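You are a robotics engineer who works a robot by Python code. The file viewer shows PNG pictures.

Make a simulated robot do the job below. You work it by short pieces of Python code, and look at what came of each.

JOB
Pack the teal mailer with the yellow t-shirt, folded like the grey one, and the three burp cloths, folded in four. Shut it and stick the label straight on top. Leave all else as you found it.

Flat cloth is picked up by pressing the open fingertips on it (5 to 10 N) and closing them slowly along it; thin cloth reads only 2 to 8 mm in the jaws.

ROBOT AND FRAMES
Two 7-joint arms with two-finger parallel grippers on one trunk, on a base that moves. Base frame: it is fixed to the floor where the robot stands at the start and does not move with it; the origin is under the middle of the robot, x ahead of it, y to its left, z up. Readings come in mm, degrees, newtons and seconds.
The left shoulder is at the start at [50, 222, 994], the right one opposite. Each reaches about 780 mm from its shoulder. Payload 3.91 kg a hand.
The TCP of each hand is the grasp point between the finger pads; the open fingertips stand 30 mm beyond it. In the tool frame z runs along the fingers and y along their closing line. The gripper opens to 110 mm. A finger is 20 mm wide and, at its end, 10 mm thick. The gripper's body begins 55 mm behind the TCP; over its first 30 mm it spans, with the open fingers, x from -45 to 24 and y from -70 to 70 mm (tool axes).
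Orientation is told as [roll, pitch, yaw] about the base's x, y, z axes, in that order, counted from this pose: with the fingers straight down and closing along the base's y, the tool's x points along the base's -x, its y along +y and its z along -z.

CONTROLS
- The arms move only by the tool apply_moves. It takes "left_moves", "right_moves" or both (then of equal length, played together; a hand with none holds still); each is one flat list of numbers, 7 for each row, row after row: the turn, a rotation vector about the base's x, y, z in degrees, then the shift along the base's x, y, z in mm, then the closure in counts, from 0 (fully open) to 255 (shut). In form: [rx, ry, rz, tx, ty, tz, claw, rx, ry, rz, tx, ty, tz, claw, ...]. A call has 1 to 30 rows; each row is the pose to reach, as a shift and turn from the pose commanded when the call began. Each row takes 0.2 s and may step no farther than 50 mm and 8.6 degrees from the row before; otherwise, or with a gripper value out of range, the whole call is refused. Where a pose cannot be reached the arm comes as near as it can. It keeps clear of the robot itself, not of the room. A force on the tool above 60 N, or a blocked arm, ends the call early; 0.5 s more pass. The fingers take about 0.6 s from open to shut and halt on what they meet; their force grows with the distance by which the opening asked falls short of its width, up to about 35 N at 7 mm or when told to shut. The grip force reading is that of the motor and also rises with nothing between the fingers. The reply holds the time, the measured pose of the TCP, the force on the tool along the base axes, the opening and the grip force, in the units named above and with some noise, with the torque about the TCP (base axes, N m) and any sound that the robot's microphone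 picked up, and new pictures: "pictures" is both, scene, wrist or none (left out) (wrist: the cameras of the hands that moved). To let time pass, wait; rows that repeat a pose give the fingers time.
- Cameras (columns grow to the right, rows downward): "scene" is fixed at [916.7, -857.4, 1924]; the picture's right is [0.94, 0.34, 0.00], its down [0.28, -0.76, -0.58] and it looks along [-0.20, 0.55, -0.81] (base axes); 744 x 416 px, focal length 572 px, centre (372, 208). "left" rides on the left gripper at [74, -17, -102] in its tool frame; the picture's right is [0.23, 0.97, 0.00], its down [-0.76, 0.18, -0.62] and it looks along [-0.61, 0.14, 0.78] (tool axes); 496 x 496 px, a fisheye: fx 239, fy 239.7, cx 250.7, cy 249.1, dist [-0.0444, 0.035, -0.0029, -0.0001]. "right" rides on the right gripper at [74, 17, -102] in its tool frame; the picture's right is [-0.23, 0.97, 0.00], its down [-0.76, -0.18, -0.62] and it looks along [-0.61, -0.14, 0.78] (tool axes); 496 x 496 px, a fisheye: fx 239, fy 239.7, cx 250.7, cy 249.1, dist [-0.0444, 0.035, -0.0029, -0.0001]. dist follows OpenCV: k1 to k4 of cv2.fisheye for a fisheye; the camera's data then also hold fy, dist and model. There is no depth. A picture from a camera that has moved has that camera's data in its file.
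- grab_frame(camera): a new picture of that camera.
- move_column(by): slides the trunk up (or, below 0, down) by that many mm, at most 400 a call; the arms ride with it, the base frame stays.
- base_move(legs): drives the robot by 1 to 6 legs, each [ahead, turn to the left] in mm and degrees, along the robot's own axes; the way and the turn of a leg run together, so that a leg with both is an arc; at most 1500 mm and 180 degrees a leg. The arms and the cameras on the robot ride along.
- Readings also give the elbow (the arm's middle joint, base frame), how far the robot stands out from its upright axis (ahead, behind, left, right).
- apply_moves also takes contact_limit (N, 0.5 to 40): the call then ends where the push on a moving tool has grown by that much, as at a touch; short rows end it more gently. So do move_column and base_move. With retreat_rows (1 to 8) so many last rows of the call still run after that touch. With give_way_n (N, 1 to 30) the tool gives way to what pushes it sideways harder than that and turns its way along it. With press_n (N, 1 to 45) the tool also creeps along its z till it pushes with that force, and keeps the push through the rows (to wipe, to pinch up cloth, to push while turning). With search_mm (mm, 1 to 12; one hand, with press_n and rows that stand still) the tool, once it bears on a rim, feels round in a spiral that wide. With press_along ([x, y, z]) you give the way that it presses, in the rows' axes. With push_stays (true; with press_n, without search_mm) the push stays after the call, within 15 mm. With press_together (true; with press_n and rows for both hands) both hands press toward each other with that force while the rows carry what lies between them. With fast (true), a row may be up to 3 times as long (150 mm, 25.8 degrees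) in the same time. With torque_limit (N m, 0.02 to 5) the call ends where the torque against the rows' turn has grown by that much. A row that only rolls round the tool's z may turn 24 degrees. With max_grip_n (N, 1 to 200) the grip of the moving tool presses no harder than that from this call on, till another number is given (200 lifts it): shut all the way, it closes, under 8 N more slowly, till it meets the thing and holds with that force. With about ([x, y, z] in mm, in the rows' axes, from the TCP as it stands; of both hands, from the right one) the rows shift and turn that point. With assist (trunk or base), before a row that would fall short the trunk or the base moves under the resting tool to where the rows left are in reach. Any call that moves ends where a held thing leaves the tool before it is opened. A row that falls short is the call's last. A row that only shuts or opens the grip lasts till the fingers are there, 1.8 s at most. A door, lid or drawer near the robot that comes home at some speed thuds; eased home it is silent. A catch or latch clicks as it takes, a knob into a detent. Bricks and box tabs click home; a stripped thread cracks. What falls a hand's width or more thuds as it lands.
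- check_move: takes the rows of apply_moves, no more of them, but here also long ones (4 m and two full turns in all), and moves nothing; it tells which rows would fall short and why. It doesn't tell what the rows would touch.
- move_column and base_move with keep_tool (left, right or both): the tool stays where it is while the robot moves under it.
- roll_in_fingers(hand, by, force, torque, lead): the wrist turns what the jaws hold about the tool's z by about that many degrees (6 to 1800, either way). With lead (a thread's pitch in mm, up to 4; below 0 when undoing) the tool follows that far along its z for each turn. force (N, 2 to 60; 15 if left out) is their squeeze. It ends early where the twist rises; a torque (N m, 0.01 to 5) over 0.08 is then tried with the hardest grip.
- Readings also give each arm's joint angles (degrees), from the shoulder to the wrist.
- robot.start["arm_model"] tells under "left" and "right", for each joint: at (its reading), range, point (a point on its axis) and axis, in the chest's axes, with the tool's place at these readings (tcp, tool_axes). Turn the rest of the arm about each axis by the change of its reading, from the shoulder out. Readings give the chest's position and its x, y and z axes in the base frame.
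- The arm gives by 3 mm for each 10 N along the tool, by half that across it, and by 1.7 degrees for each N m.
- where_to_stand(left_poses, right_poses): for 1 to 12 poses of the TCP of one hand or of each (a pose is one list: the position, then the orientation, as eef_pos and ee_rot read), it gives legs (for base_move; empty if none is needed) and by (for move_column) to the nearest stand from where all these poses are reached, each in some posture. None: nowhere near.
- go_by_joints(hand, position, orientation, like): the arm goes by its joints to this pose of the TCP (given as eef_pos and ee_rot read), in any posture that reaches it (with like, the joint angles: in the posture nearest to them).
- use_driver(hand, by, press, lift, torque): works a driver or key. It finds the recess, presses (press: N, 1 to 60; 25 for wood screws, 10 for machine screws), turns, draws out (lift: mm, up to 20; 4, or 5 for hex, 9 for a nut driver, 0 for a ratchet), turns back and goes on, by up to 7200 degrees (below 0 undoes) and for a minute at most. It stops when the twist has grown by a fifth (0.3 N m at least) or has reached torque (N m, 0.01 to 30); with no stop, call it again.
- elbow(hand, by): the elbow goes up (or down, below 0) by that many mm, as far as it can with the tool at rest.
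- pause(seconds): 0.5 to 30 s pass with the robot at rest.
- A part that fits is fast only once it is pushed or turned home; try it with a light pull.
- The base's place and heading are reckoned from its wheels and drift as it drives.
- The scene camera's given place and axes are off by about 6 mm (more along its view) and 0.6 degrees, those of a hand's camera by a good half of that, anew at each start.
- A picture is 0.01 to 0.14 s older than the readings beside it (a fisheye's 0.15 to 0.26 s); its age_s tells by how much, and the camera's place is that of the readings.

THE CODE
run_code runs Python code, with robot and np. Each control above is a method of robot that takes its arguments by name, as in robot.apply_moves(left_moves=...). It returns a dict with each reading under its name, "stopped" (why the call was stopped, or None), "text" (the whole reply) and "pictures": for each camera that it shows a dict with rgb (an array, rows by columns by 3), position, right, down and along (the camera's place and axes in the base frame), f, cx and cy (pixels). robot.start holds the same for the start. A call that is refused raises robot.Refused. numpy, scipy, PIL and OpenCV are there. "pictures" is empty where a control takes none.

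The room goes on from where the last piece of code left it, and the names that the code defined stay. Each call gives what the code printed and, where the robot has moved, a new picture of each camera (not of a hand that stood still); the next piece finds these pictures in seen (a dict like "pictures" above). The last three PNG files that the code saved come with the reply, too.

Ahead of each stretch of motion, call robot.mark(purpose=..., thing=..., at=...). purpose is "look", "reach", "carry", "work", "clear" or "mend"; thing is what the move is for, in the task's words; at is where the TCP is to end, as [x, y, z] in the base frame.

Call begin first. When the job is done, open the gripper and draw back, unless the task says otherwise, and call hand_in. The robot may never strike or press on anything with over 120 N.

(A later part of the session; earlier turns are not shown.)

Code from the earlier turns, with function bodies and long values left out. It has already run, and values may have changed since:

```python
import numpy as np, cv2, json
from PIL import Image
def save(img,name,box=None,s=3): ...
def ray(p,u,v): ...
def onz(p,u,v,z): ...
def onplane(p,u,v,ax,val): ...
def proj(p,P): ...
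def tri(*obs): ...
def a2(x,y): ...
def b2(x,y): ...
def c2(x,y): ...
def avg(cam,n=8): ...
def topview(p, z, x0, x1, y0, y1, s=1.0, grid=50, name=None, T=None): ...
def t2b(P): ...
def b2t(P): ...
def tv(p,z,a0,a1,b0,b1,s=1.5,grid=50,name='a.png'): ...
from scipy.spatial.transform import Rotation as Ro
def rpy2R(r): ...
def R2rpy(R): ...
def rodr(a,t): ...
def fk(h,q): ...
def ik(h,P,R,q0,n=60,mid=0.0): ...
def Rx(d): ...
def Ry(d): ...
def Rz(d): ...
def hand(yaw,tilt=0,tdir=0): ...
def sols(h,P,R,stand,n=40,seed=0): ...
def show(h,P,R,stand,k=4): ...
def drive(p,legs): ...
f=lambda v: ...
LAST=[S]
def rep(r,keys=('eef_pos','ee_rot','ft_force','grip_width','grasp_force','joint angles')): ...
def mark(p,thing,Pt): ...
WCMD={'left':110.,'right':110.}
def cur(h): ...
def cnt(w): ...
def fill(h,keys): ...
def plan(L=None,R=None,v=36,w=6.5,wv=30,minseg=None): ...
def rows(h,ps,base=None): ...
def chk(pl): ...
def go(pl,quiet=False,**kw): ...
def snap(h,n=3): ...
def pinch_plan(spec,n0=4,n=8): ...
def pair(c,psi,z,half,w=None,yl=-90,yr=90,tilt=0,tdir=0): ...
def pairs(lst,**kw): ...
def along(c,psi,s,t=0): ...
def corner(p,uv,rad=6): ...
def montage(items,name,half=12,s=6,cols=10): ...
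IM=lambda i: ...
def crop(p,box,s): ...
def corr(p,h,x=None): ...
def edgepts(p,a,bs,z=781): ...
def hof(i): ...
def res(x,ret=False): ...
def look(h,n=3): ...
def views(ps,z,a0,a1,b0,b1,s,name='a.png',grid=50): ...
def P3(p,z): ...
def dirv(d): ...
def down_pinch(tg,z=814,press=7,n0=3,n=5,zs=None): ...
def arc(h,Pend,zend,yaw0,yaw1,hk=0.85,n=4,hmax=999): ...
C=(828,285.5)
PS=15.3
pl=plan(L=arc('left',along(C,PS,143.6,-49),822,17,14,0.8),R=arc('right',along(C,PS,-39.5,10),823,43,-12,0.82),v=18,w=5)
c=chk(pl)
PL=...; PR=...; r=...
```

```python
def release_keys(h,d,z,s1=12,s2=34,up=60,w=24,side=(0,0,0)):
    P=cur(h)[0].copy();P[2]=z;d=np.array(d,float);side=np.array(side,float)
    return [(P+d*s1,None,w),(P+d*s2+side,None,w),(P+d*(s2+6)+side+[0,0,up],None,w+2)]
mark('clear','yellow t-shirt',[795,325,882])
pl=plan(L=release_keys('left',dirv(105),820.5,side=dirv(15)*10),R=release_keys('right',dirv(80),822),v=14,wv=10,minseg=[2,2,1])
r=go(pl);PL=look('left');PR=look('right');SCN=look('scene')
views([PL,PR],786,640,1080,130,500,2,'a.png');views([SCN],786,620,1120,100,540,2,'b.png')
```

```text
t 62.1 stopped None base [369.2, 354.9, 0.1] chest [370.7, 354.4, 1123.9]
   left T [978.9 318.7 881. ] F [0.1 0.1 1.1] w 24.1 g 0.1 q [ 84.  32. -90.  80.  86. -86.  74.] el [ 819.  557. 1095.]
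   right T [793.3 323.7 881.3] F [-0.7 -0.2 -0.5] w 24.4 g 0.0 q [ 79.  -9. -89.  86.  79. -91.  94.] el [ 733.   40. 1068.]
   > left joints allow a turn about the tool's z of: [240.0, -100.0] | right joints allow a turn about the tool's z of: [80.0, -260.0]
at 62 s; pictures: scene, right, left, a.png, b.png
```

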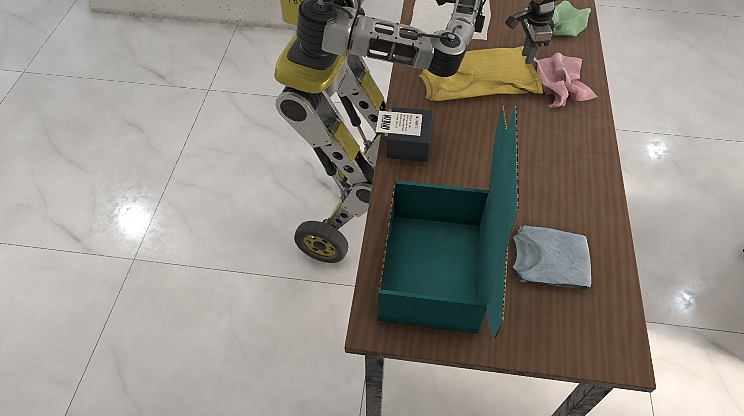

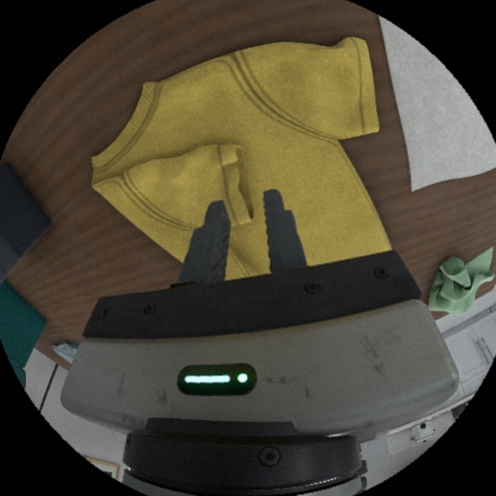

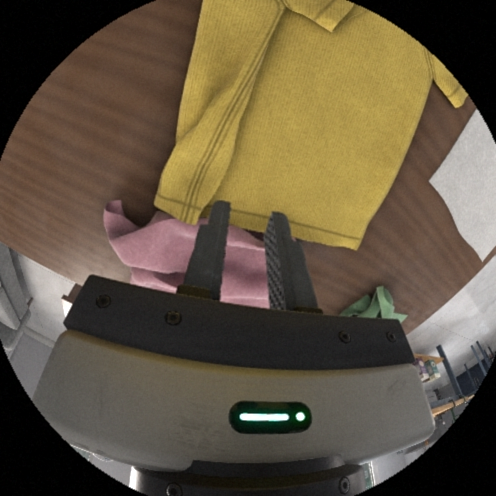

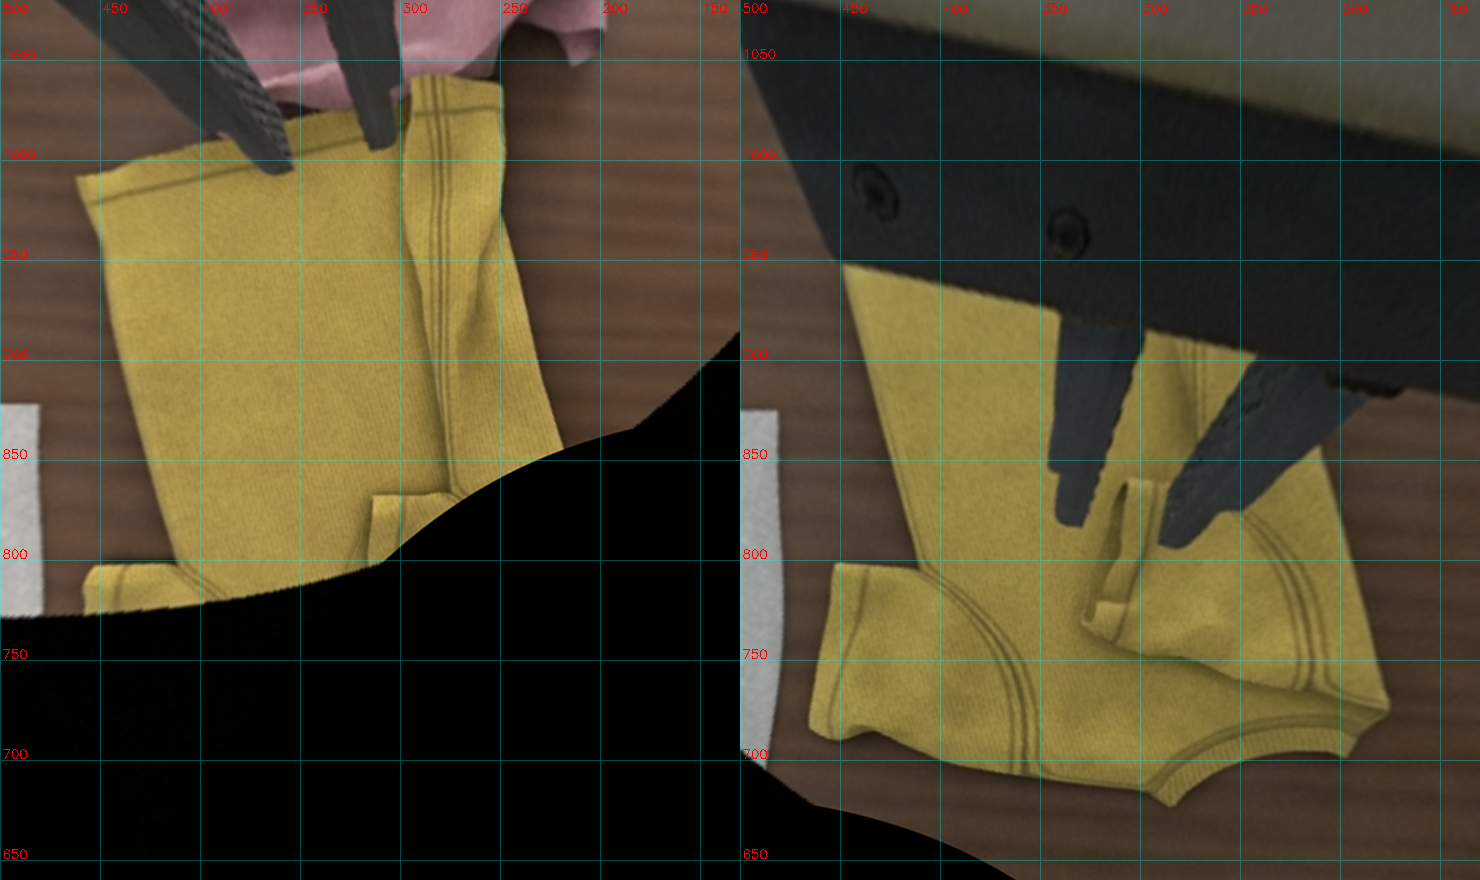

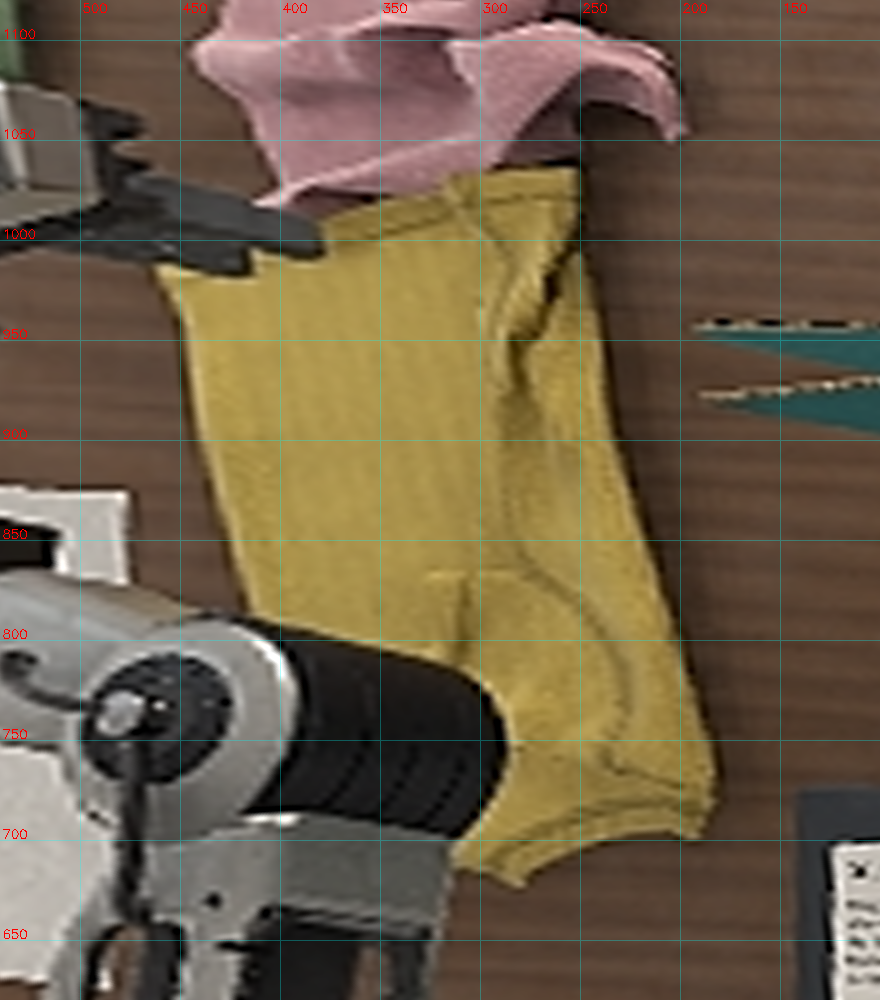

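```python
A_=lambda s,t,z: P3(along(C,PS,s,t),z)
pl=plan(L=[(A_(172,-95,865),hand(15),10),(A_(177,-116,826),None,0),(A_(178,-80,823),),(A_(178,-12,821.5),),(A_(165,20,870),None,26)],v=20,minseg=[1,2,2,4,1])
c=chk(pl)
if c.get('every row is in reach') is not None:
    mark('mend','yellow t-shirt',A_(178,-12,822)); r=go(pl);PL=look('left');SCN=look('scene')
    views([PL,SCN],786,640,1080,130,500,2,'a.png')
```

```text
check 17 rows: every row is in reach
t 66.1 stopped None base [369.2, 354.9, 0.1] chest [370.6, 354.4, 1124.0]
   left T [981.3 348.7 869.2] F [-0.9 -0.5 -0.2] w 26.0 g 0.0 q [ 84.  37. -92.  82.  86. -83.  73.] el [ 811.  581. 1095.]
   right T [793.1 324.  881.2] F [-2.3  0.1 -0.2] w 24.4 g 0.1 q [ 79.  -9. -89.  86.  79. -91.  94.] el [ 733.   40. 1068.]
   > left joints allow a turn about the tool's z of: [240.0, -100.0]
at 66 s; pictures: scene, left, a.png
```

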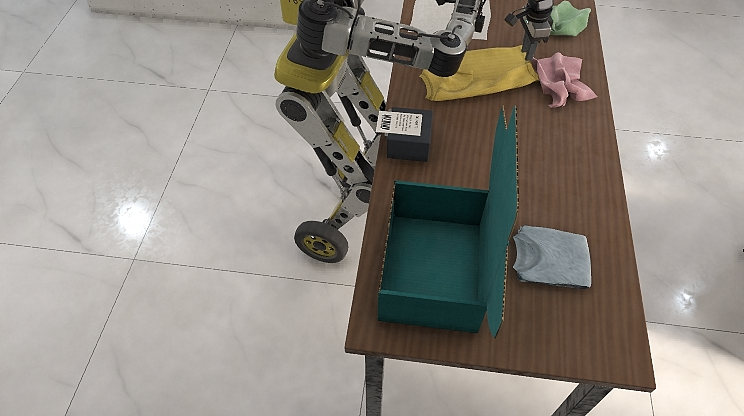

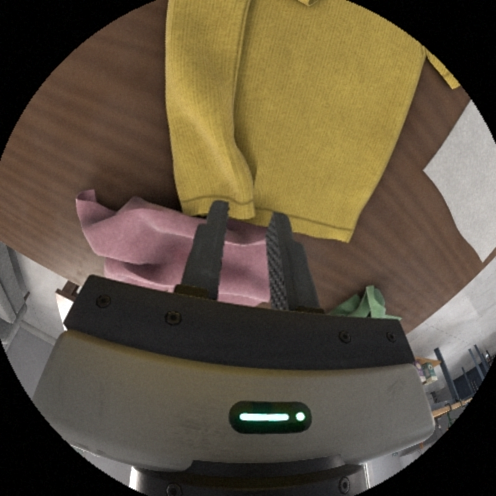

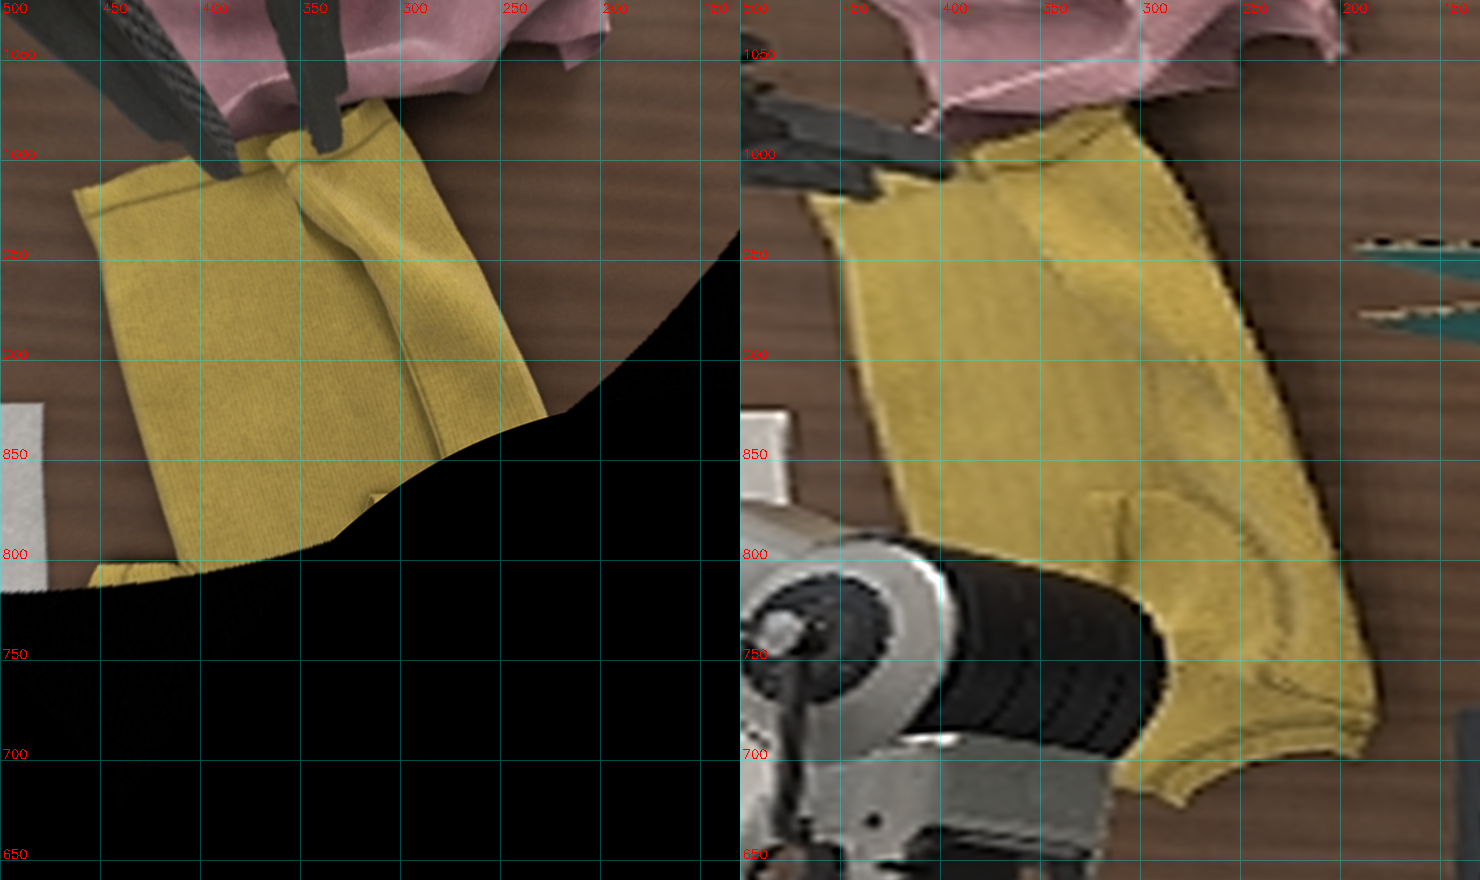

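```python
pl=plan(L=[(A_(172,2,845),hand(15),0),(A_(174,0,821),None,0),(A_(176,-8,820.5),),(A_(178,-52,820.5),)],v=16,minseg=[1,2,1,4])
mark('mend','yellow t-shirt',A_(178,-52,821)); r=go(pl);PL=look('left');SCN=look('scene')
def shirtview(p,z=786,s=2.2,a0=-170,a1=230,b0=-130,b1=240):
    T=lambda P: t2b(np.stack([C[0]+P[...,0]*np.cos(np.radians(PS))-P[...,1]*np.sin(np.radians(PS)),C[1]+P[...,0]*np.sin(np.radians(PS))+P[...,1]*np.cos(np.radians(PS)),P[...,2]],-1))
    return topview(p,z,a0,a1,b0,b1,s,25,None,T)
Image.fromarray(np.hstack([shirtview(PL),shirtview(SCN)])).save('a.png')
```

```text
t 68.5 stopped None base [369.2, 354.9, 0.1] chest [370.7, 354.3, 1124.0]
   left T [1013.7  282.1  820.6] F [-0.3 -0.1  0.1] w 0.0 g 27.2 q [ 78.  20. -92.  60.  84. -80.  67.] el [ 826.  495. 1065.]
   right T [793.2 323.9 881.3] F [-1.3 -0.5  0.7] w 24.4 g 0.1 q [ 79.  -9. -89.  86.  79. -91.  94.] el [ 733.   40. 1068.]
   > left joints allow a turn about the tool's z of: [240.0, -100.0]
at 68 s; pictures: scene, left, a.png
```

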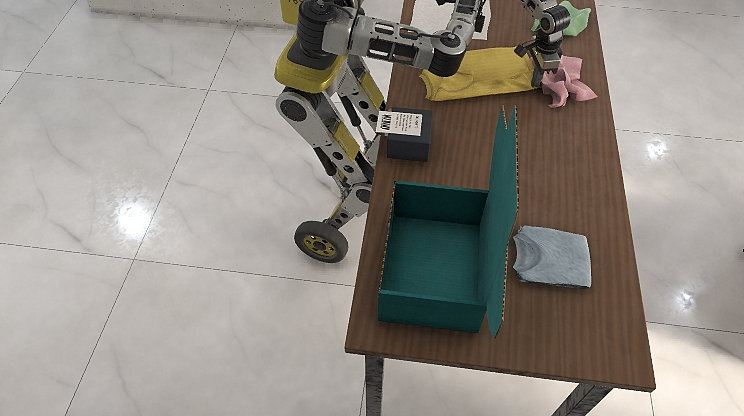

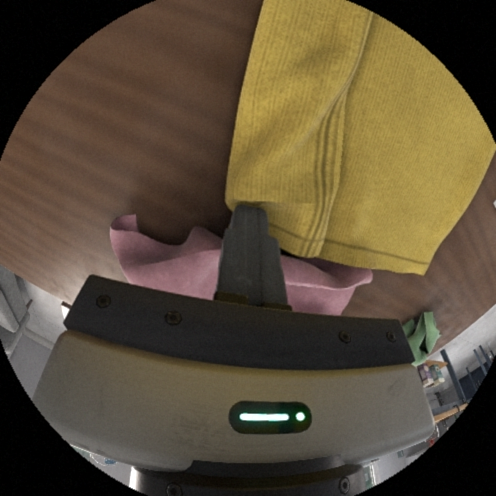

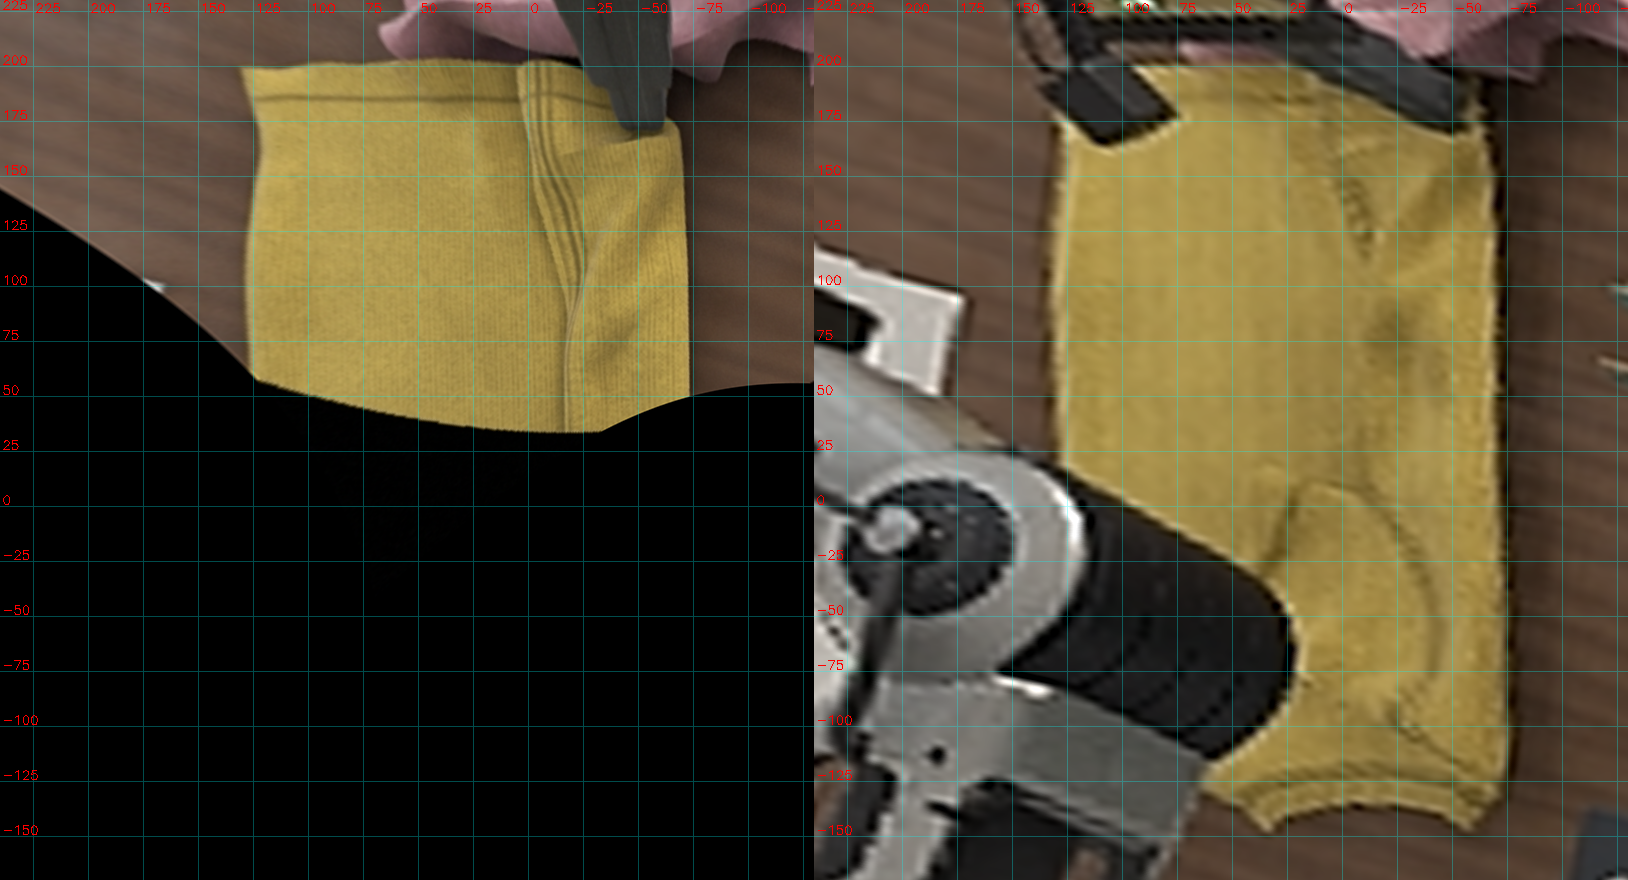

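```python
r=go(plan(L=[(A_(178,-61,820.8),),(A_(176,-63,835),),(A_(170,-62,880),)],v=16,minseg=[1.5,1,1]),quiet=True)
mark('reach','yellow t-shirt',[753,441,812])
r=robot.base_move(legs=[[0,23]]);rep(r)
pl=plan(L=[(A_(182,105,852),hand(15),28)],R=[([753.3,441.5,852],hand(-8.6),28)],w=7.5)
c=chk(pl)
if c.get('every row is in reach') is not None:
    r=go(pl);PL=look('left');PR=look('right');SCN=look('scene')
    Image.fromarray(np.hstack([shirtview(PL,784,3.5,60,230,20,190),shirtview(PR,785,3.5,-130,40,70,240)])).save('a.png')
    Image.fromarray(shirtview(SCN)).save('b.png')
```

```text
t 71.9 stopped None base [368.8, 354.1, 23.2] chest [370.8, 354.2, 1123.6]
   left T [960.8 492.7 880.1] F [-0.3 -1.  -0.1] w 0.0 g 27.1 q [ 84.  21. -91.  64.  86. -85.  70.] el [ 709.  632. 1095.]
   right T [743.  458.5 881.2] F [-0.  -0.1 -0.9] w 24.4 g 0.1 q [ 79.  -9. -89.  86.  79. -91.  94.] el [ 797.  173. 1068.]
check 5 rows: every row is in reach
t 73.4 stopped None base [368.8, 354.1, 23.2] chest [370.7, 354.4, 1123.6]
   left T [976.  434.9 852.3] F [ 0.6 -0.1  0.6] w 28.0 g 0.1 q [ 81.  10. -91.  54.  85. -83.  49.] el [ 729.  579. 1079.]
   right T [753.6 441.3 851.6] F [-0.2 -0.1 -0.5] w 27.4 g 0.2 q [ 75.  -5. -91.  87.  75. -90. 112.] el [ 799.  156. 1047.]
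   > left joints allow a turn about the tool's z of: [220.0, -120.0] | right joints allow a turn about the tool's z of: [60.0, -280.0]
at 73 s; pictures: scene, right, left, a.png, b.png
```

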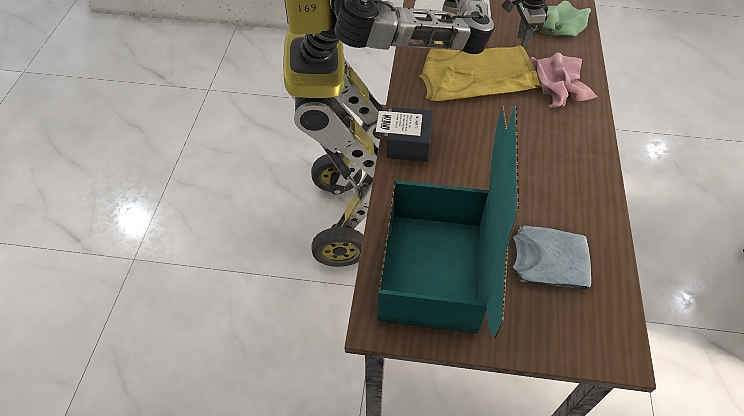

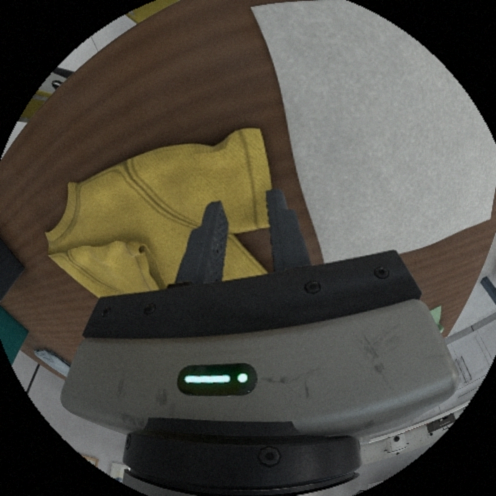

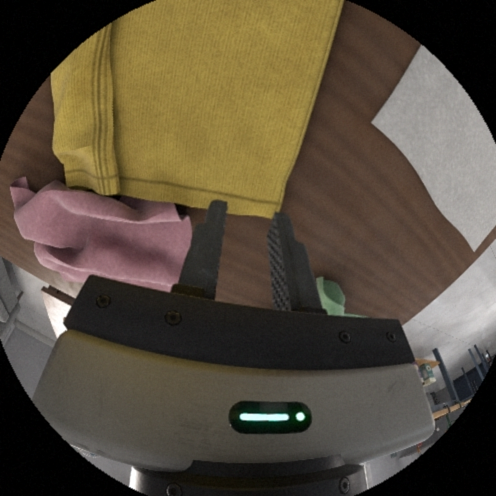

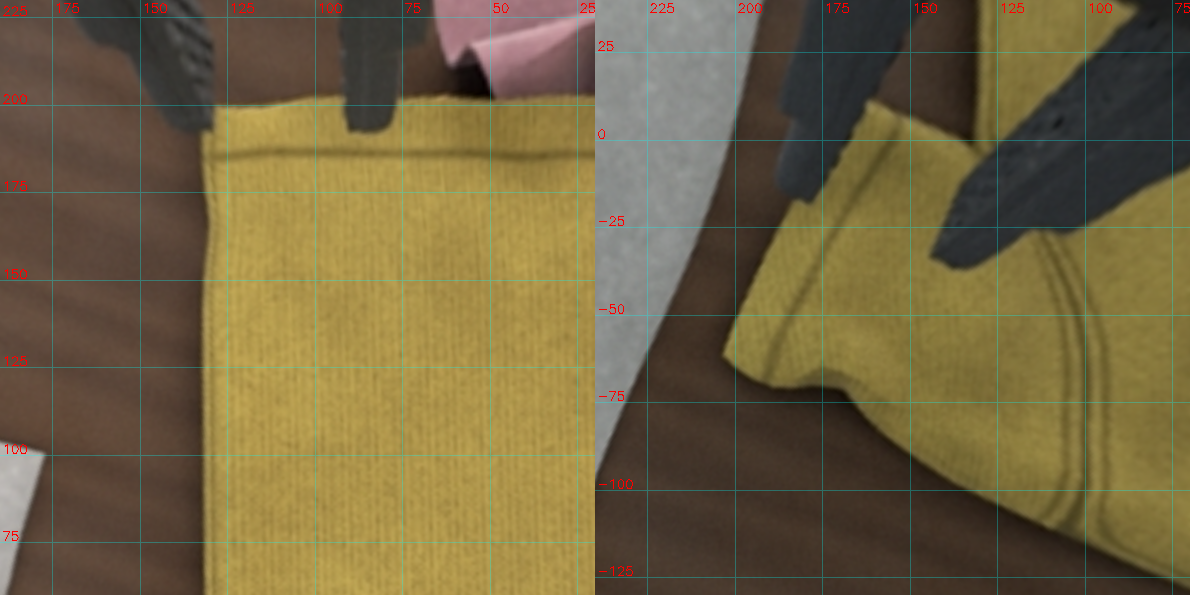

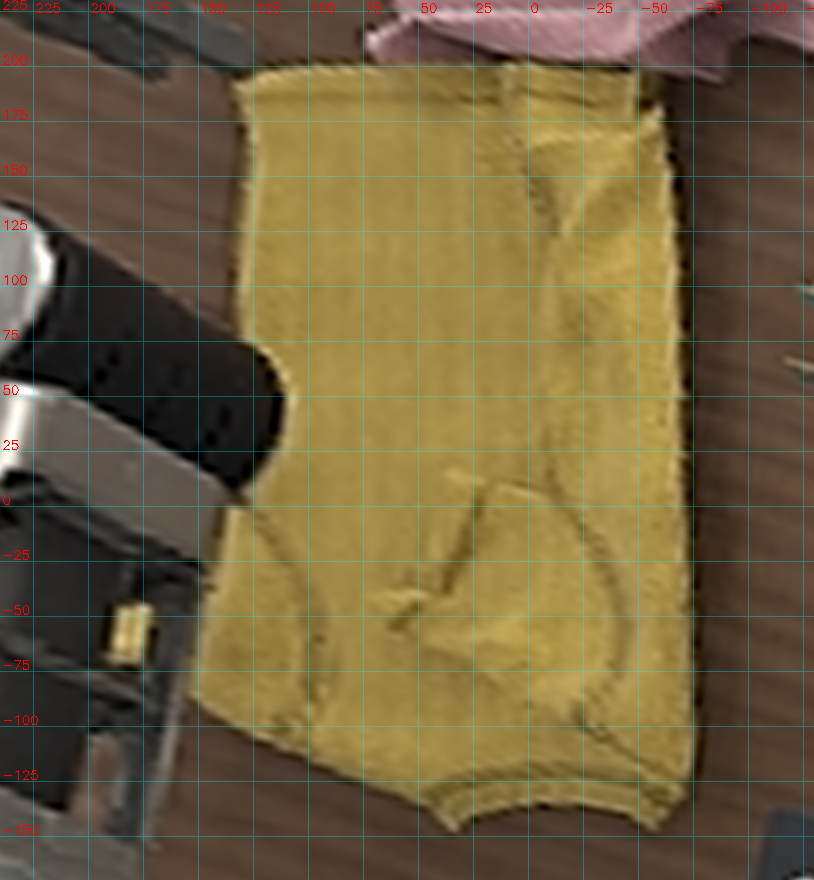

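```python
OFF={'left':0.,'right':0.}
def rows(h,ps,base=None):
    P0,R0,_=base or cur(h);P0=P0-[0,0,OFF[h]];o=[]
    for P,Rr,ww in ps:
        o+=list(t2b(np.degrees(Ro.from_matrix(Rr@R0.T).as_rotvec())))+list(t2b(P-P0))+[cnt(ww)]
    return [round(float(x),3) for x in o]
def go(pl,quiet=False,**kw):
    n=len(next(iter(pl.values()))); k=int(np.ceil(n/30)); cuts=np.linspace(0,n,k+1).round().astype(int)
    for i,j in zip(cuts,cuts[1:]):
        r=robot.apply_moves(**{h+'_moves':rows(h,ps[i:j]) for h,ps in pl.items()},**kw)
        LAST[0]=r
        for h,ps in pl.items():
            WCMD[h]=ps[j-1][2]; OFF[h]=min(3.5,max(0,0.48*r[h+'_ft_force'][2])) if 'press_n' in kw else 0.
        if r['stopped']: break
    if not quiet or r['stopped']: rep(r)
    return r
mark('reach','yellow t-shirt',A_(-35,165,812))
r=down_pinch({'left':(A_(182,112.5,0),hand(15.3),26,dirv(-74.7)),'right':(A_(-35,165,0),hand(-14),28,dirv(-104))})
PL=look('left');PR=look('right')
Image.fromarray(np.hstack([crop(PL,(180,140,320,280),5),crop(PR,(180,130,320,270),5)])).save('a.png')
```

```text
down {'left': ([973.8, 442.4, 813.5], 1.9), 'right': ([750.1, 435.5, 814.6], 0.4)}
t 76.8 stopped None base [368.8, 354.1, 23.2] chest [369.9, 354.2, 1123.6]
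   left T [976.4 432.  812.3] F [-0.9  1.   7.1] w 2.2 g 35.2 q [ 77.   8. -92.  50.  82. -79.  48.] el [ 727.  568. 1057.]
   right T [747.3 425.8 812.5] F [0.6 1.9 6.5] w 2.8 g 34.6 q [ 70.  -3. -94.  89.  70. -87. 117.] el [ 796.  142. 1024.]
   > left joints allow a turn about the tool's z of: [220.0, -120.0] | right joints allow a turn about the tool's z of: [80.0, -290.0]
at 77 s; pictures: scene, right, left, a.png
```

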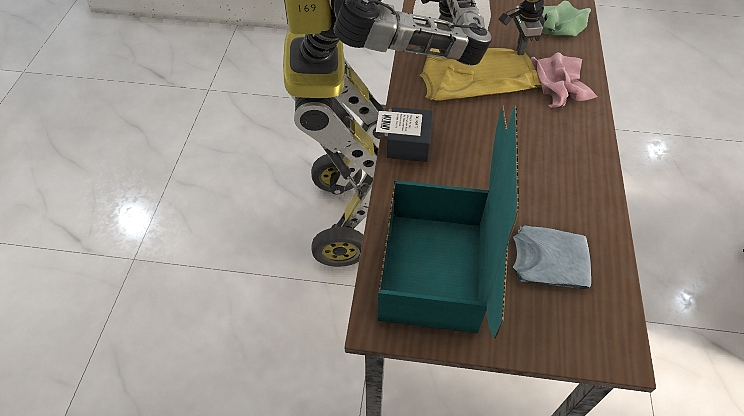

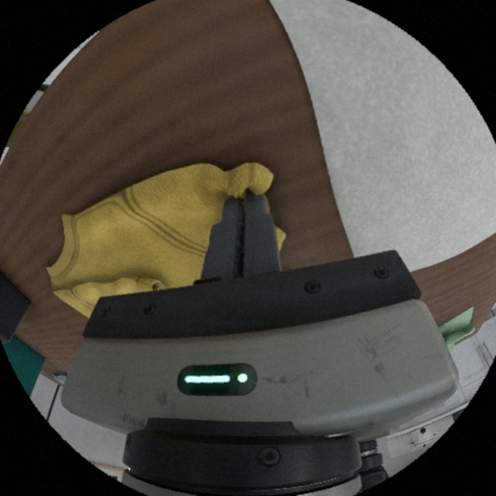

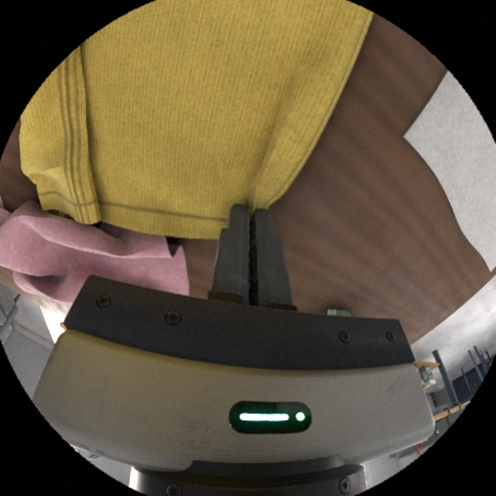

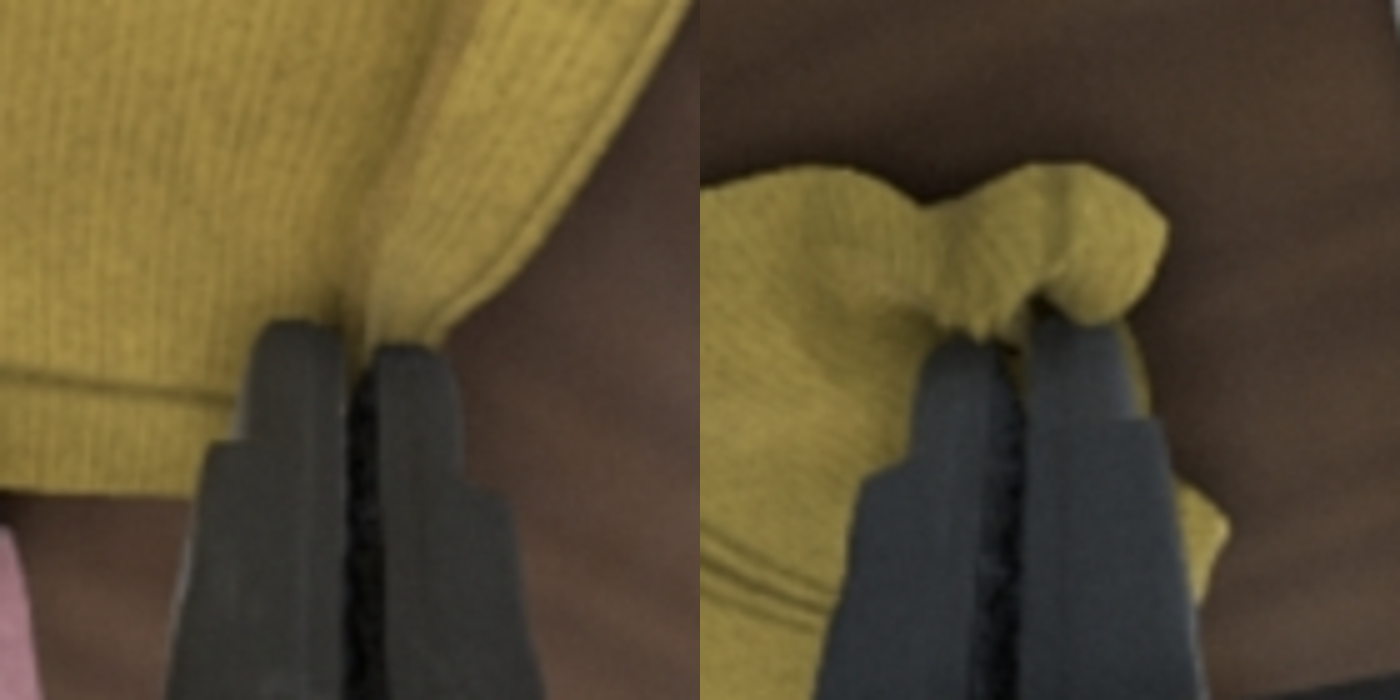

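```python
pl=plan(L=arc('left',A_(182,57,0),822,15.3,15.3,0.95),R=arc('right',A_(-41,-8,0),830,-14,42,0.85),v=18,w=5)
c=chk(pl)
if c.get('every row is in reach') is not None:
    mark('work','yellow t-shirt',A_(-41,-8,830)); r=go(pl);PL=look('left');PR=look('right');SCN=look('scene')
    Image.fromarray(np.hstack([shirtview(p,788,2.4,-170,230,-110,120) for p in(PL,PR,SCN)])).save('a.png')
```

```text
check 14 rows: every row is in reach
t 80.0 stopped None base [368.8, 354.1, 23.2] chest [370.7, 354.4, 1123.4]
   left T [989.  387.1 821.8] F [-0.7 -0.2  2. ] w 2.2 g 35.1 q [ 78.  -2. -90.  39.  82. -81.  46.] el [ 737.  517. 1061.]
   right T [790.6 265.  829.2] F [-1.2 -0.8  0.2] w 2.8 g 34.7 q [ 75.  29. -95. 114.  73. -85.  56.] el [ 809.  -20. 1053.]
   > left joints allow a turn about the tool's z of: [210.0, -120.0] | right joints allow a turn about the tool's z of: [120.0, -230.0]
at 80 s; pictures: scene, right, left, a.png
```

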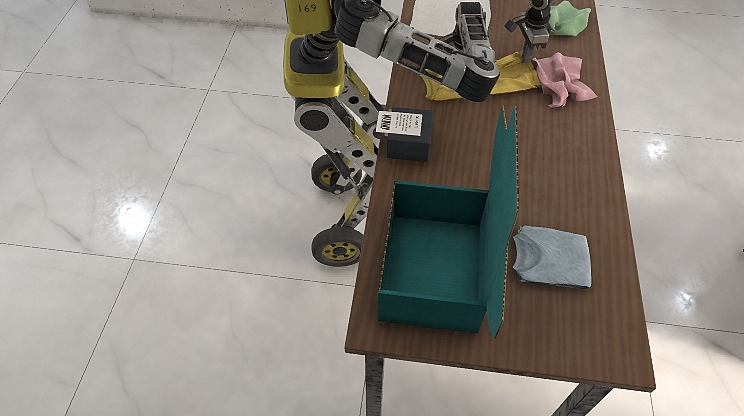

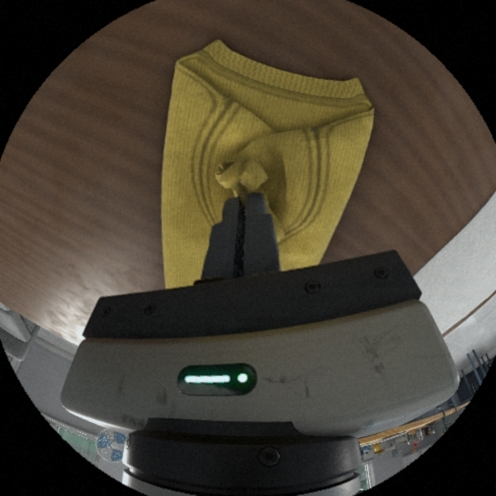

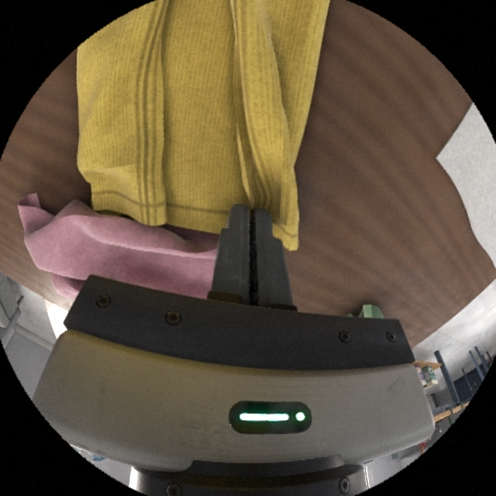

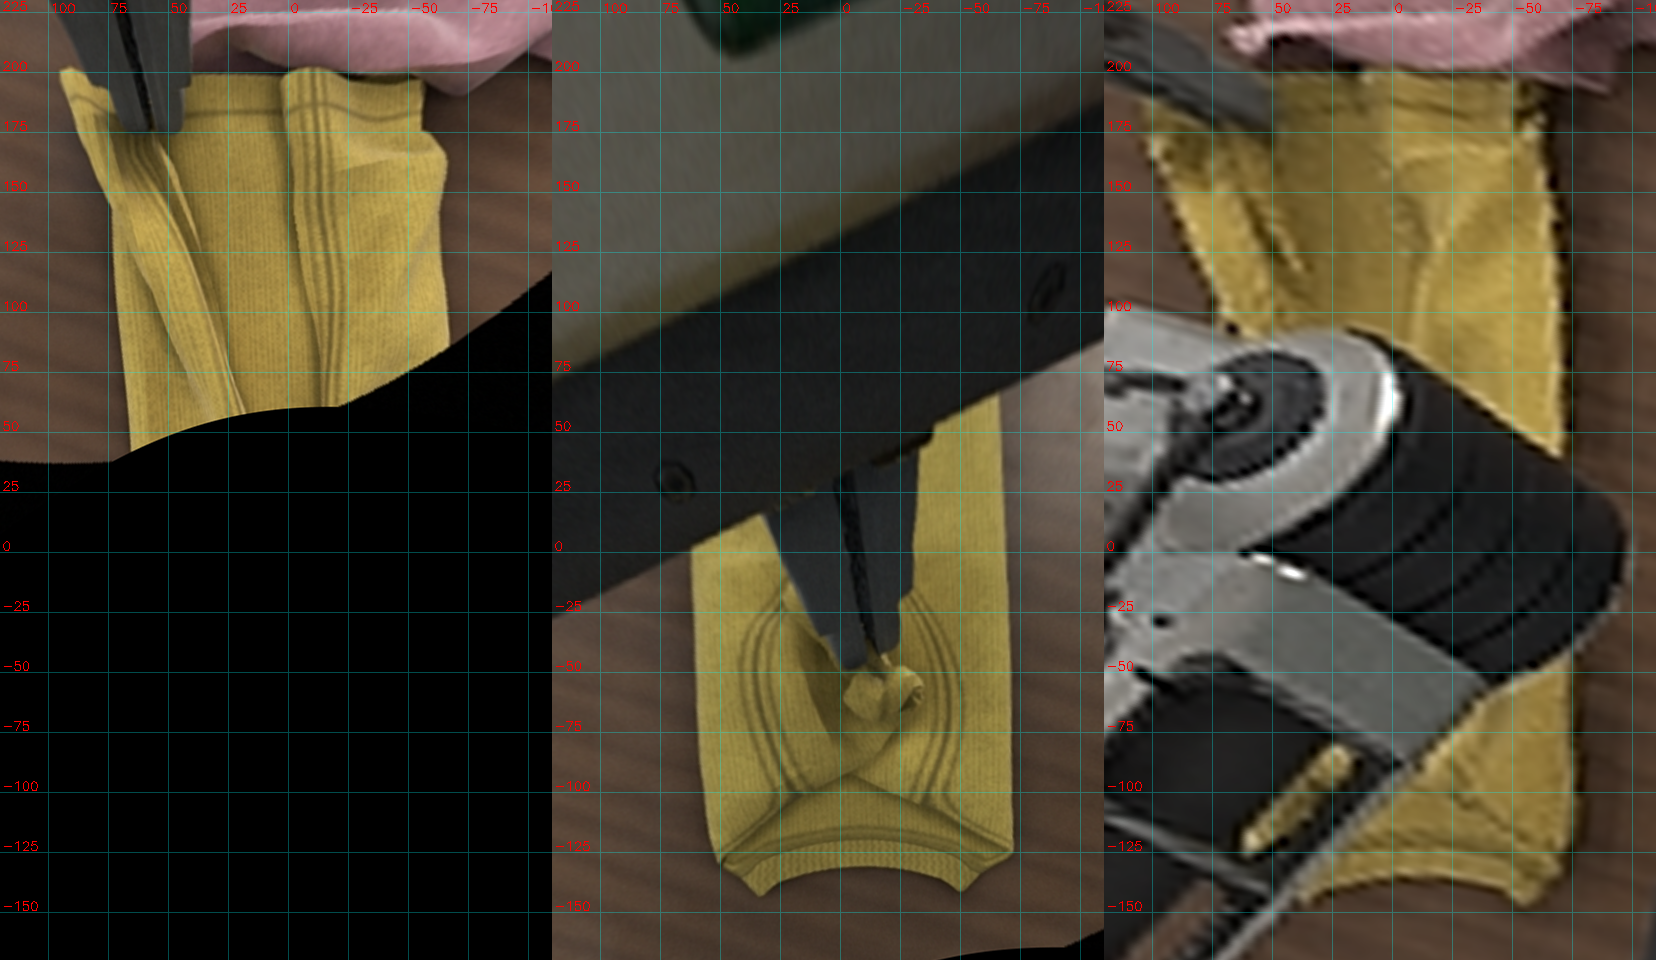

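```python
Lk=[(A_(182,55,823),),(A_(182,53,820.5),),(A_(182,41,820),None,24),(A_(182,8,820),None,24),(A_(180,4,875),None,26)]
Rk=[(A_(-41,2,842),),(A_(-41,9,830),),(A_(-36,-1,830),None,24),(A_(-28,-15,831),None,24),(A_(-32,-18,885),None,26)]
mark('clear','yellow t-shirt',A_(-32,-18,885))
r=go(plan(L=Lk,R=Rk,v=14,wv=10,minseg=[1.5,1.5,2,2,1]));PL=look('left');PR=look('right');SCN=look('scene')
Image.fromarray(np.hstack([shirtview(p,787,2.4,-170,230,-110,120) for p in(PL,PR,SCN)])).save('a.png')
```

```text
t 83.1 stopped None base [368.8, 354.1, 23.2] chest [370.7, 354.5, 1123.4]
   left T [999.9 337.2 875.1] F [-0.1  0.3  0.4] w 24.6 g 0.1 q [ 83. -14. -86.  26.  82. -86.  44.] el [ 740.  459. 1088.]
   right T [802.1 259.6 885.3] F [-0.6 -1.5 -0.2] w 26.6 g 0.0 q [ 80.  31. -89. 116.  81. -90.  54.] el [ 811.  -27. 1079.]
   > left joints allow a turn about the tool's z of: [210.0, -120.0] | right joints allow a turn about the tool's z of: [120.0, -220.0]
at 83 s; pictures: scene, right, left, a.png
```

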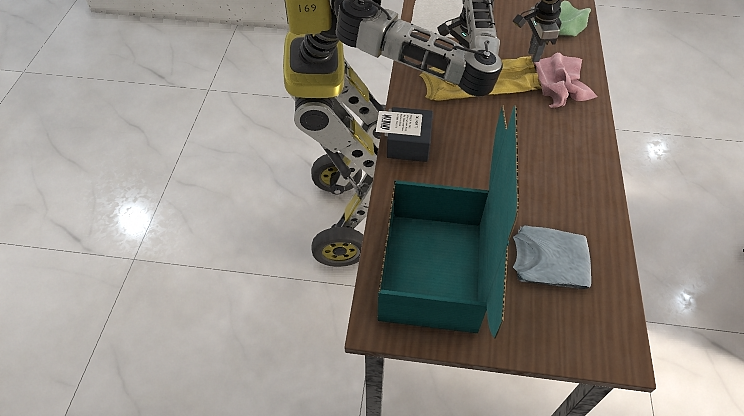

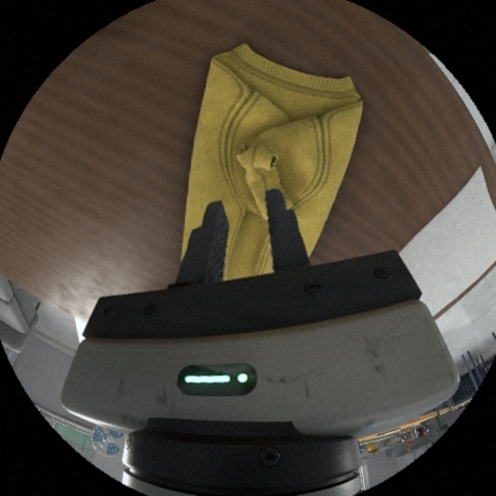

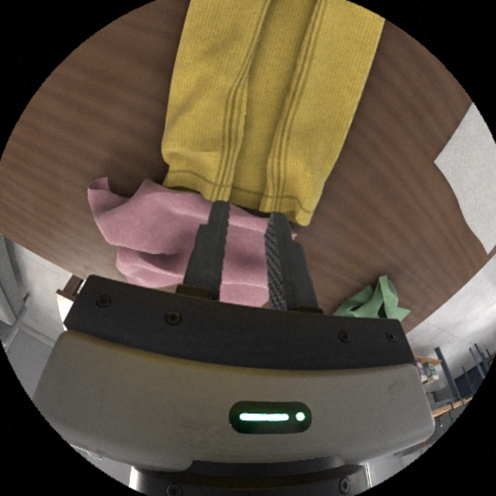

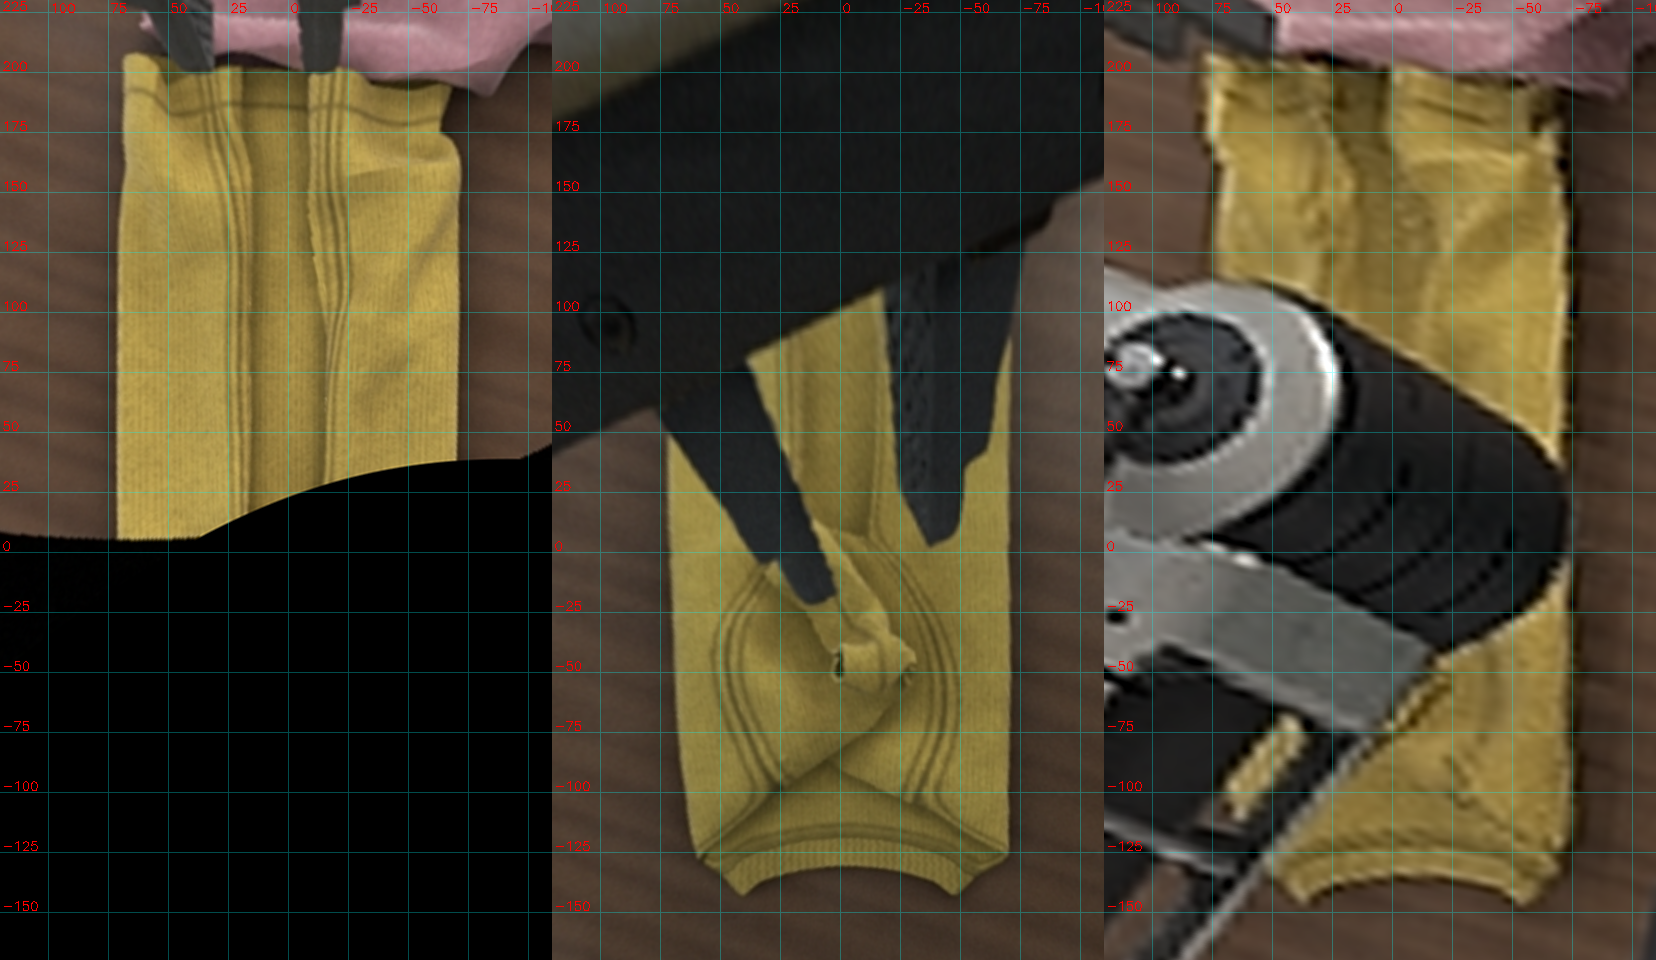

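```python
PR=look('right',6)
save(PR['rgb'],'a.png',(200,90,340,240),8)
```

```text
at 83 s; pictures: a.png
```

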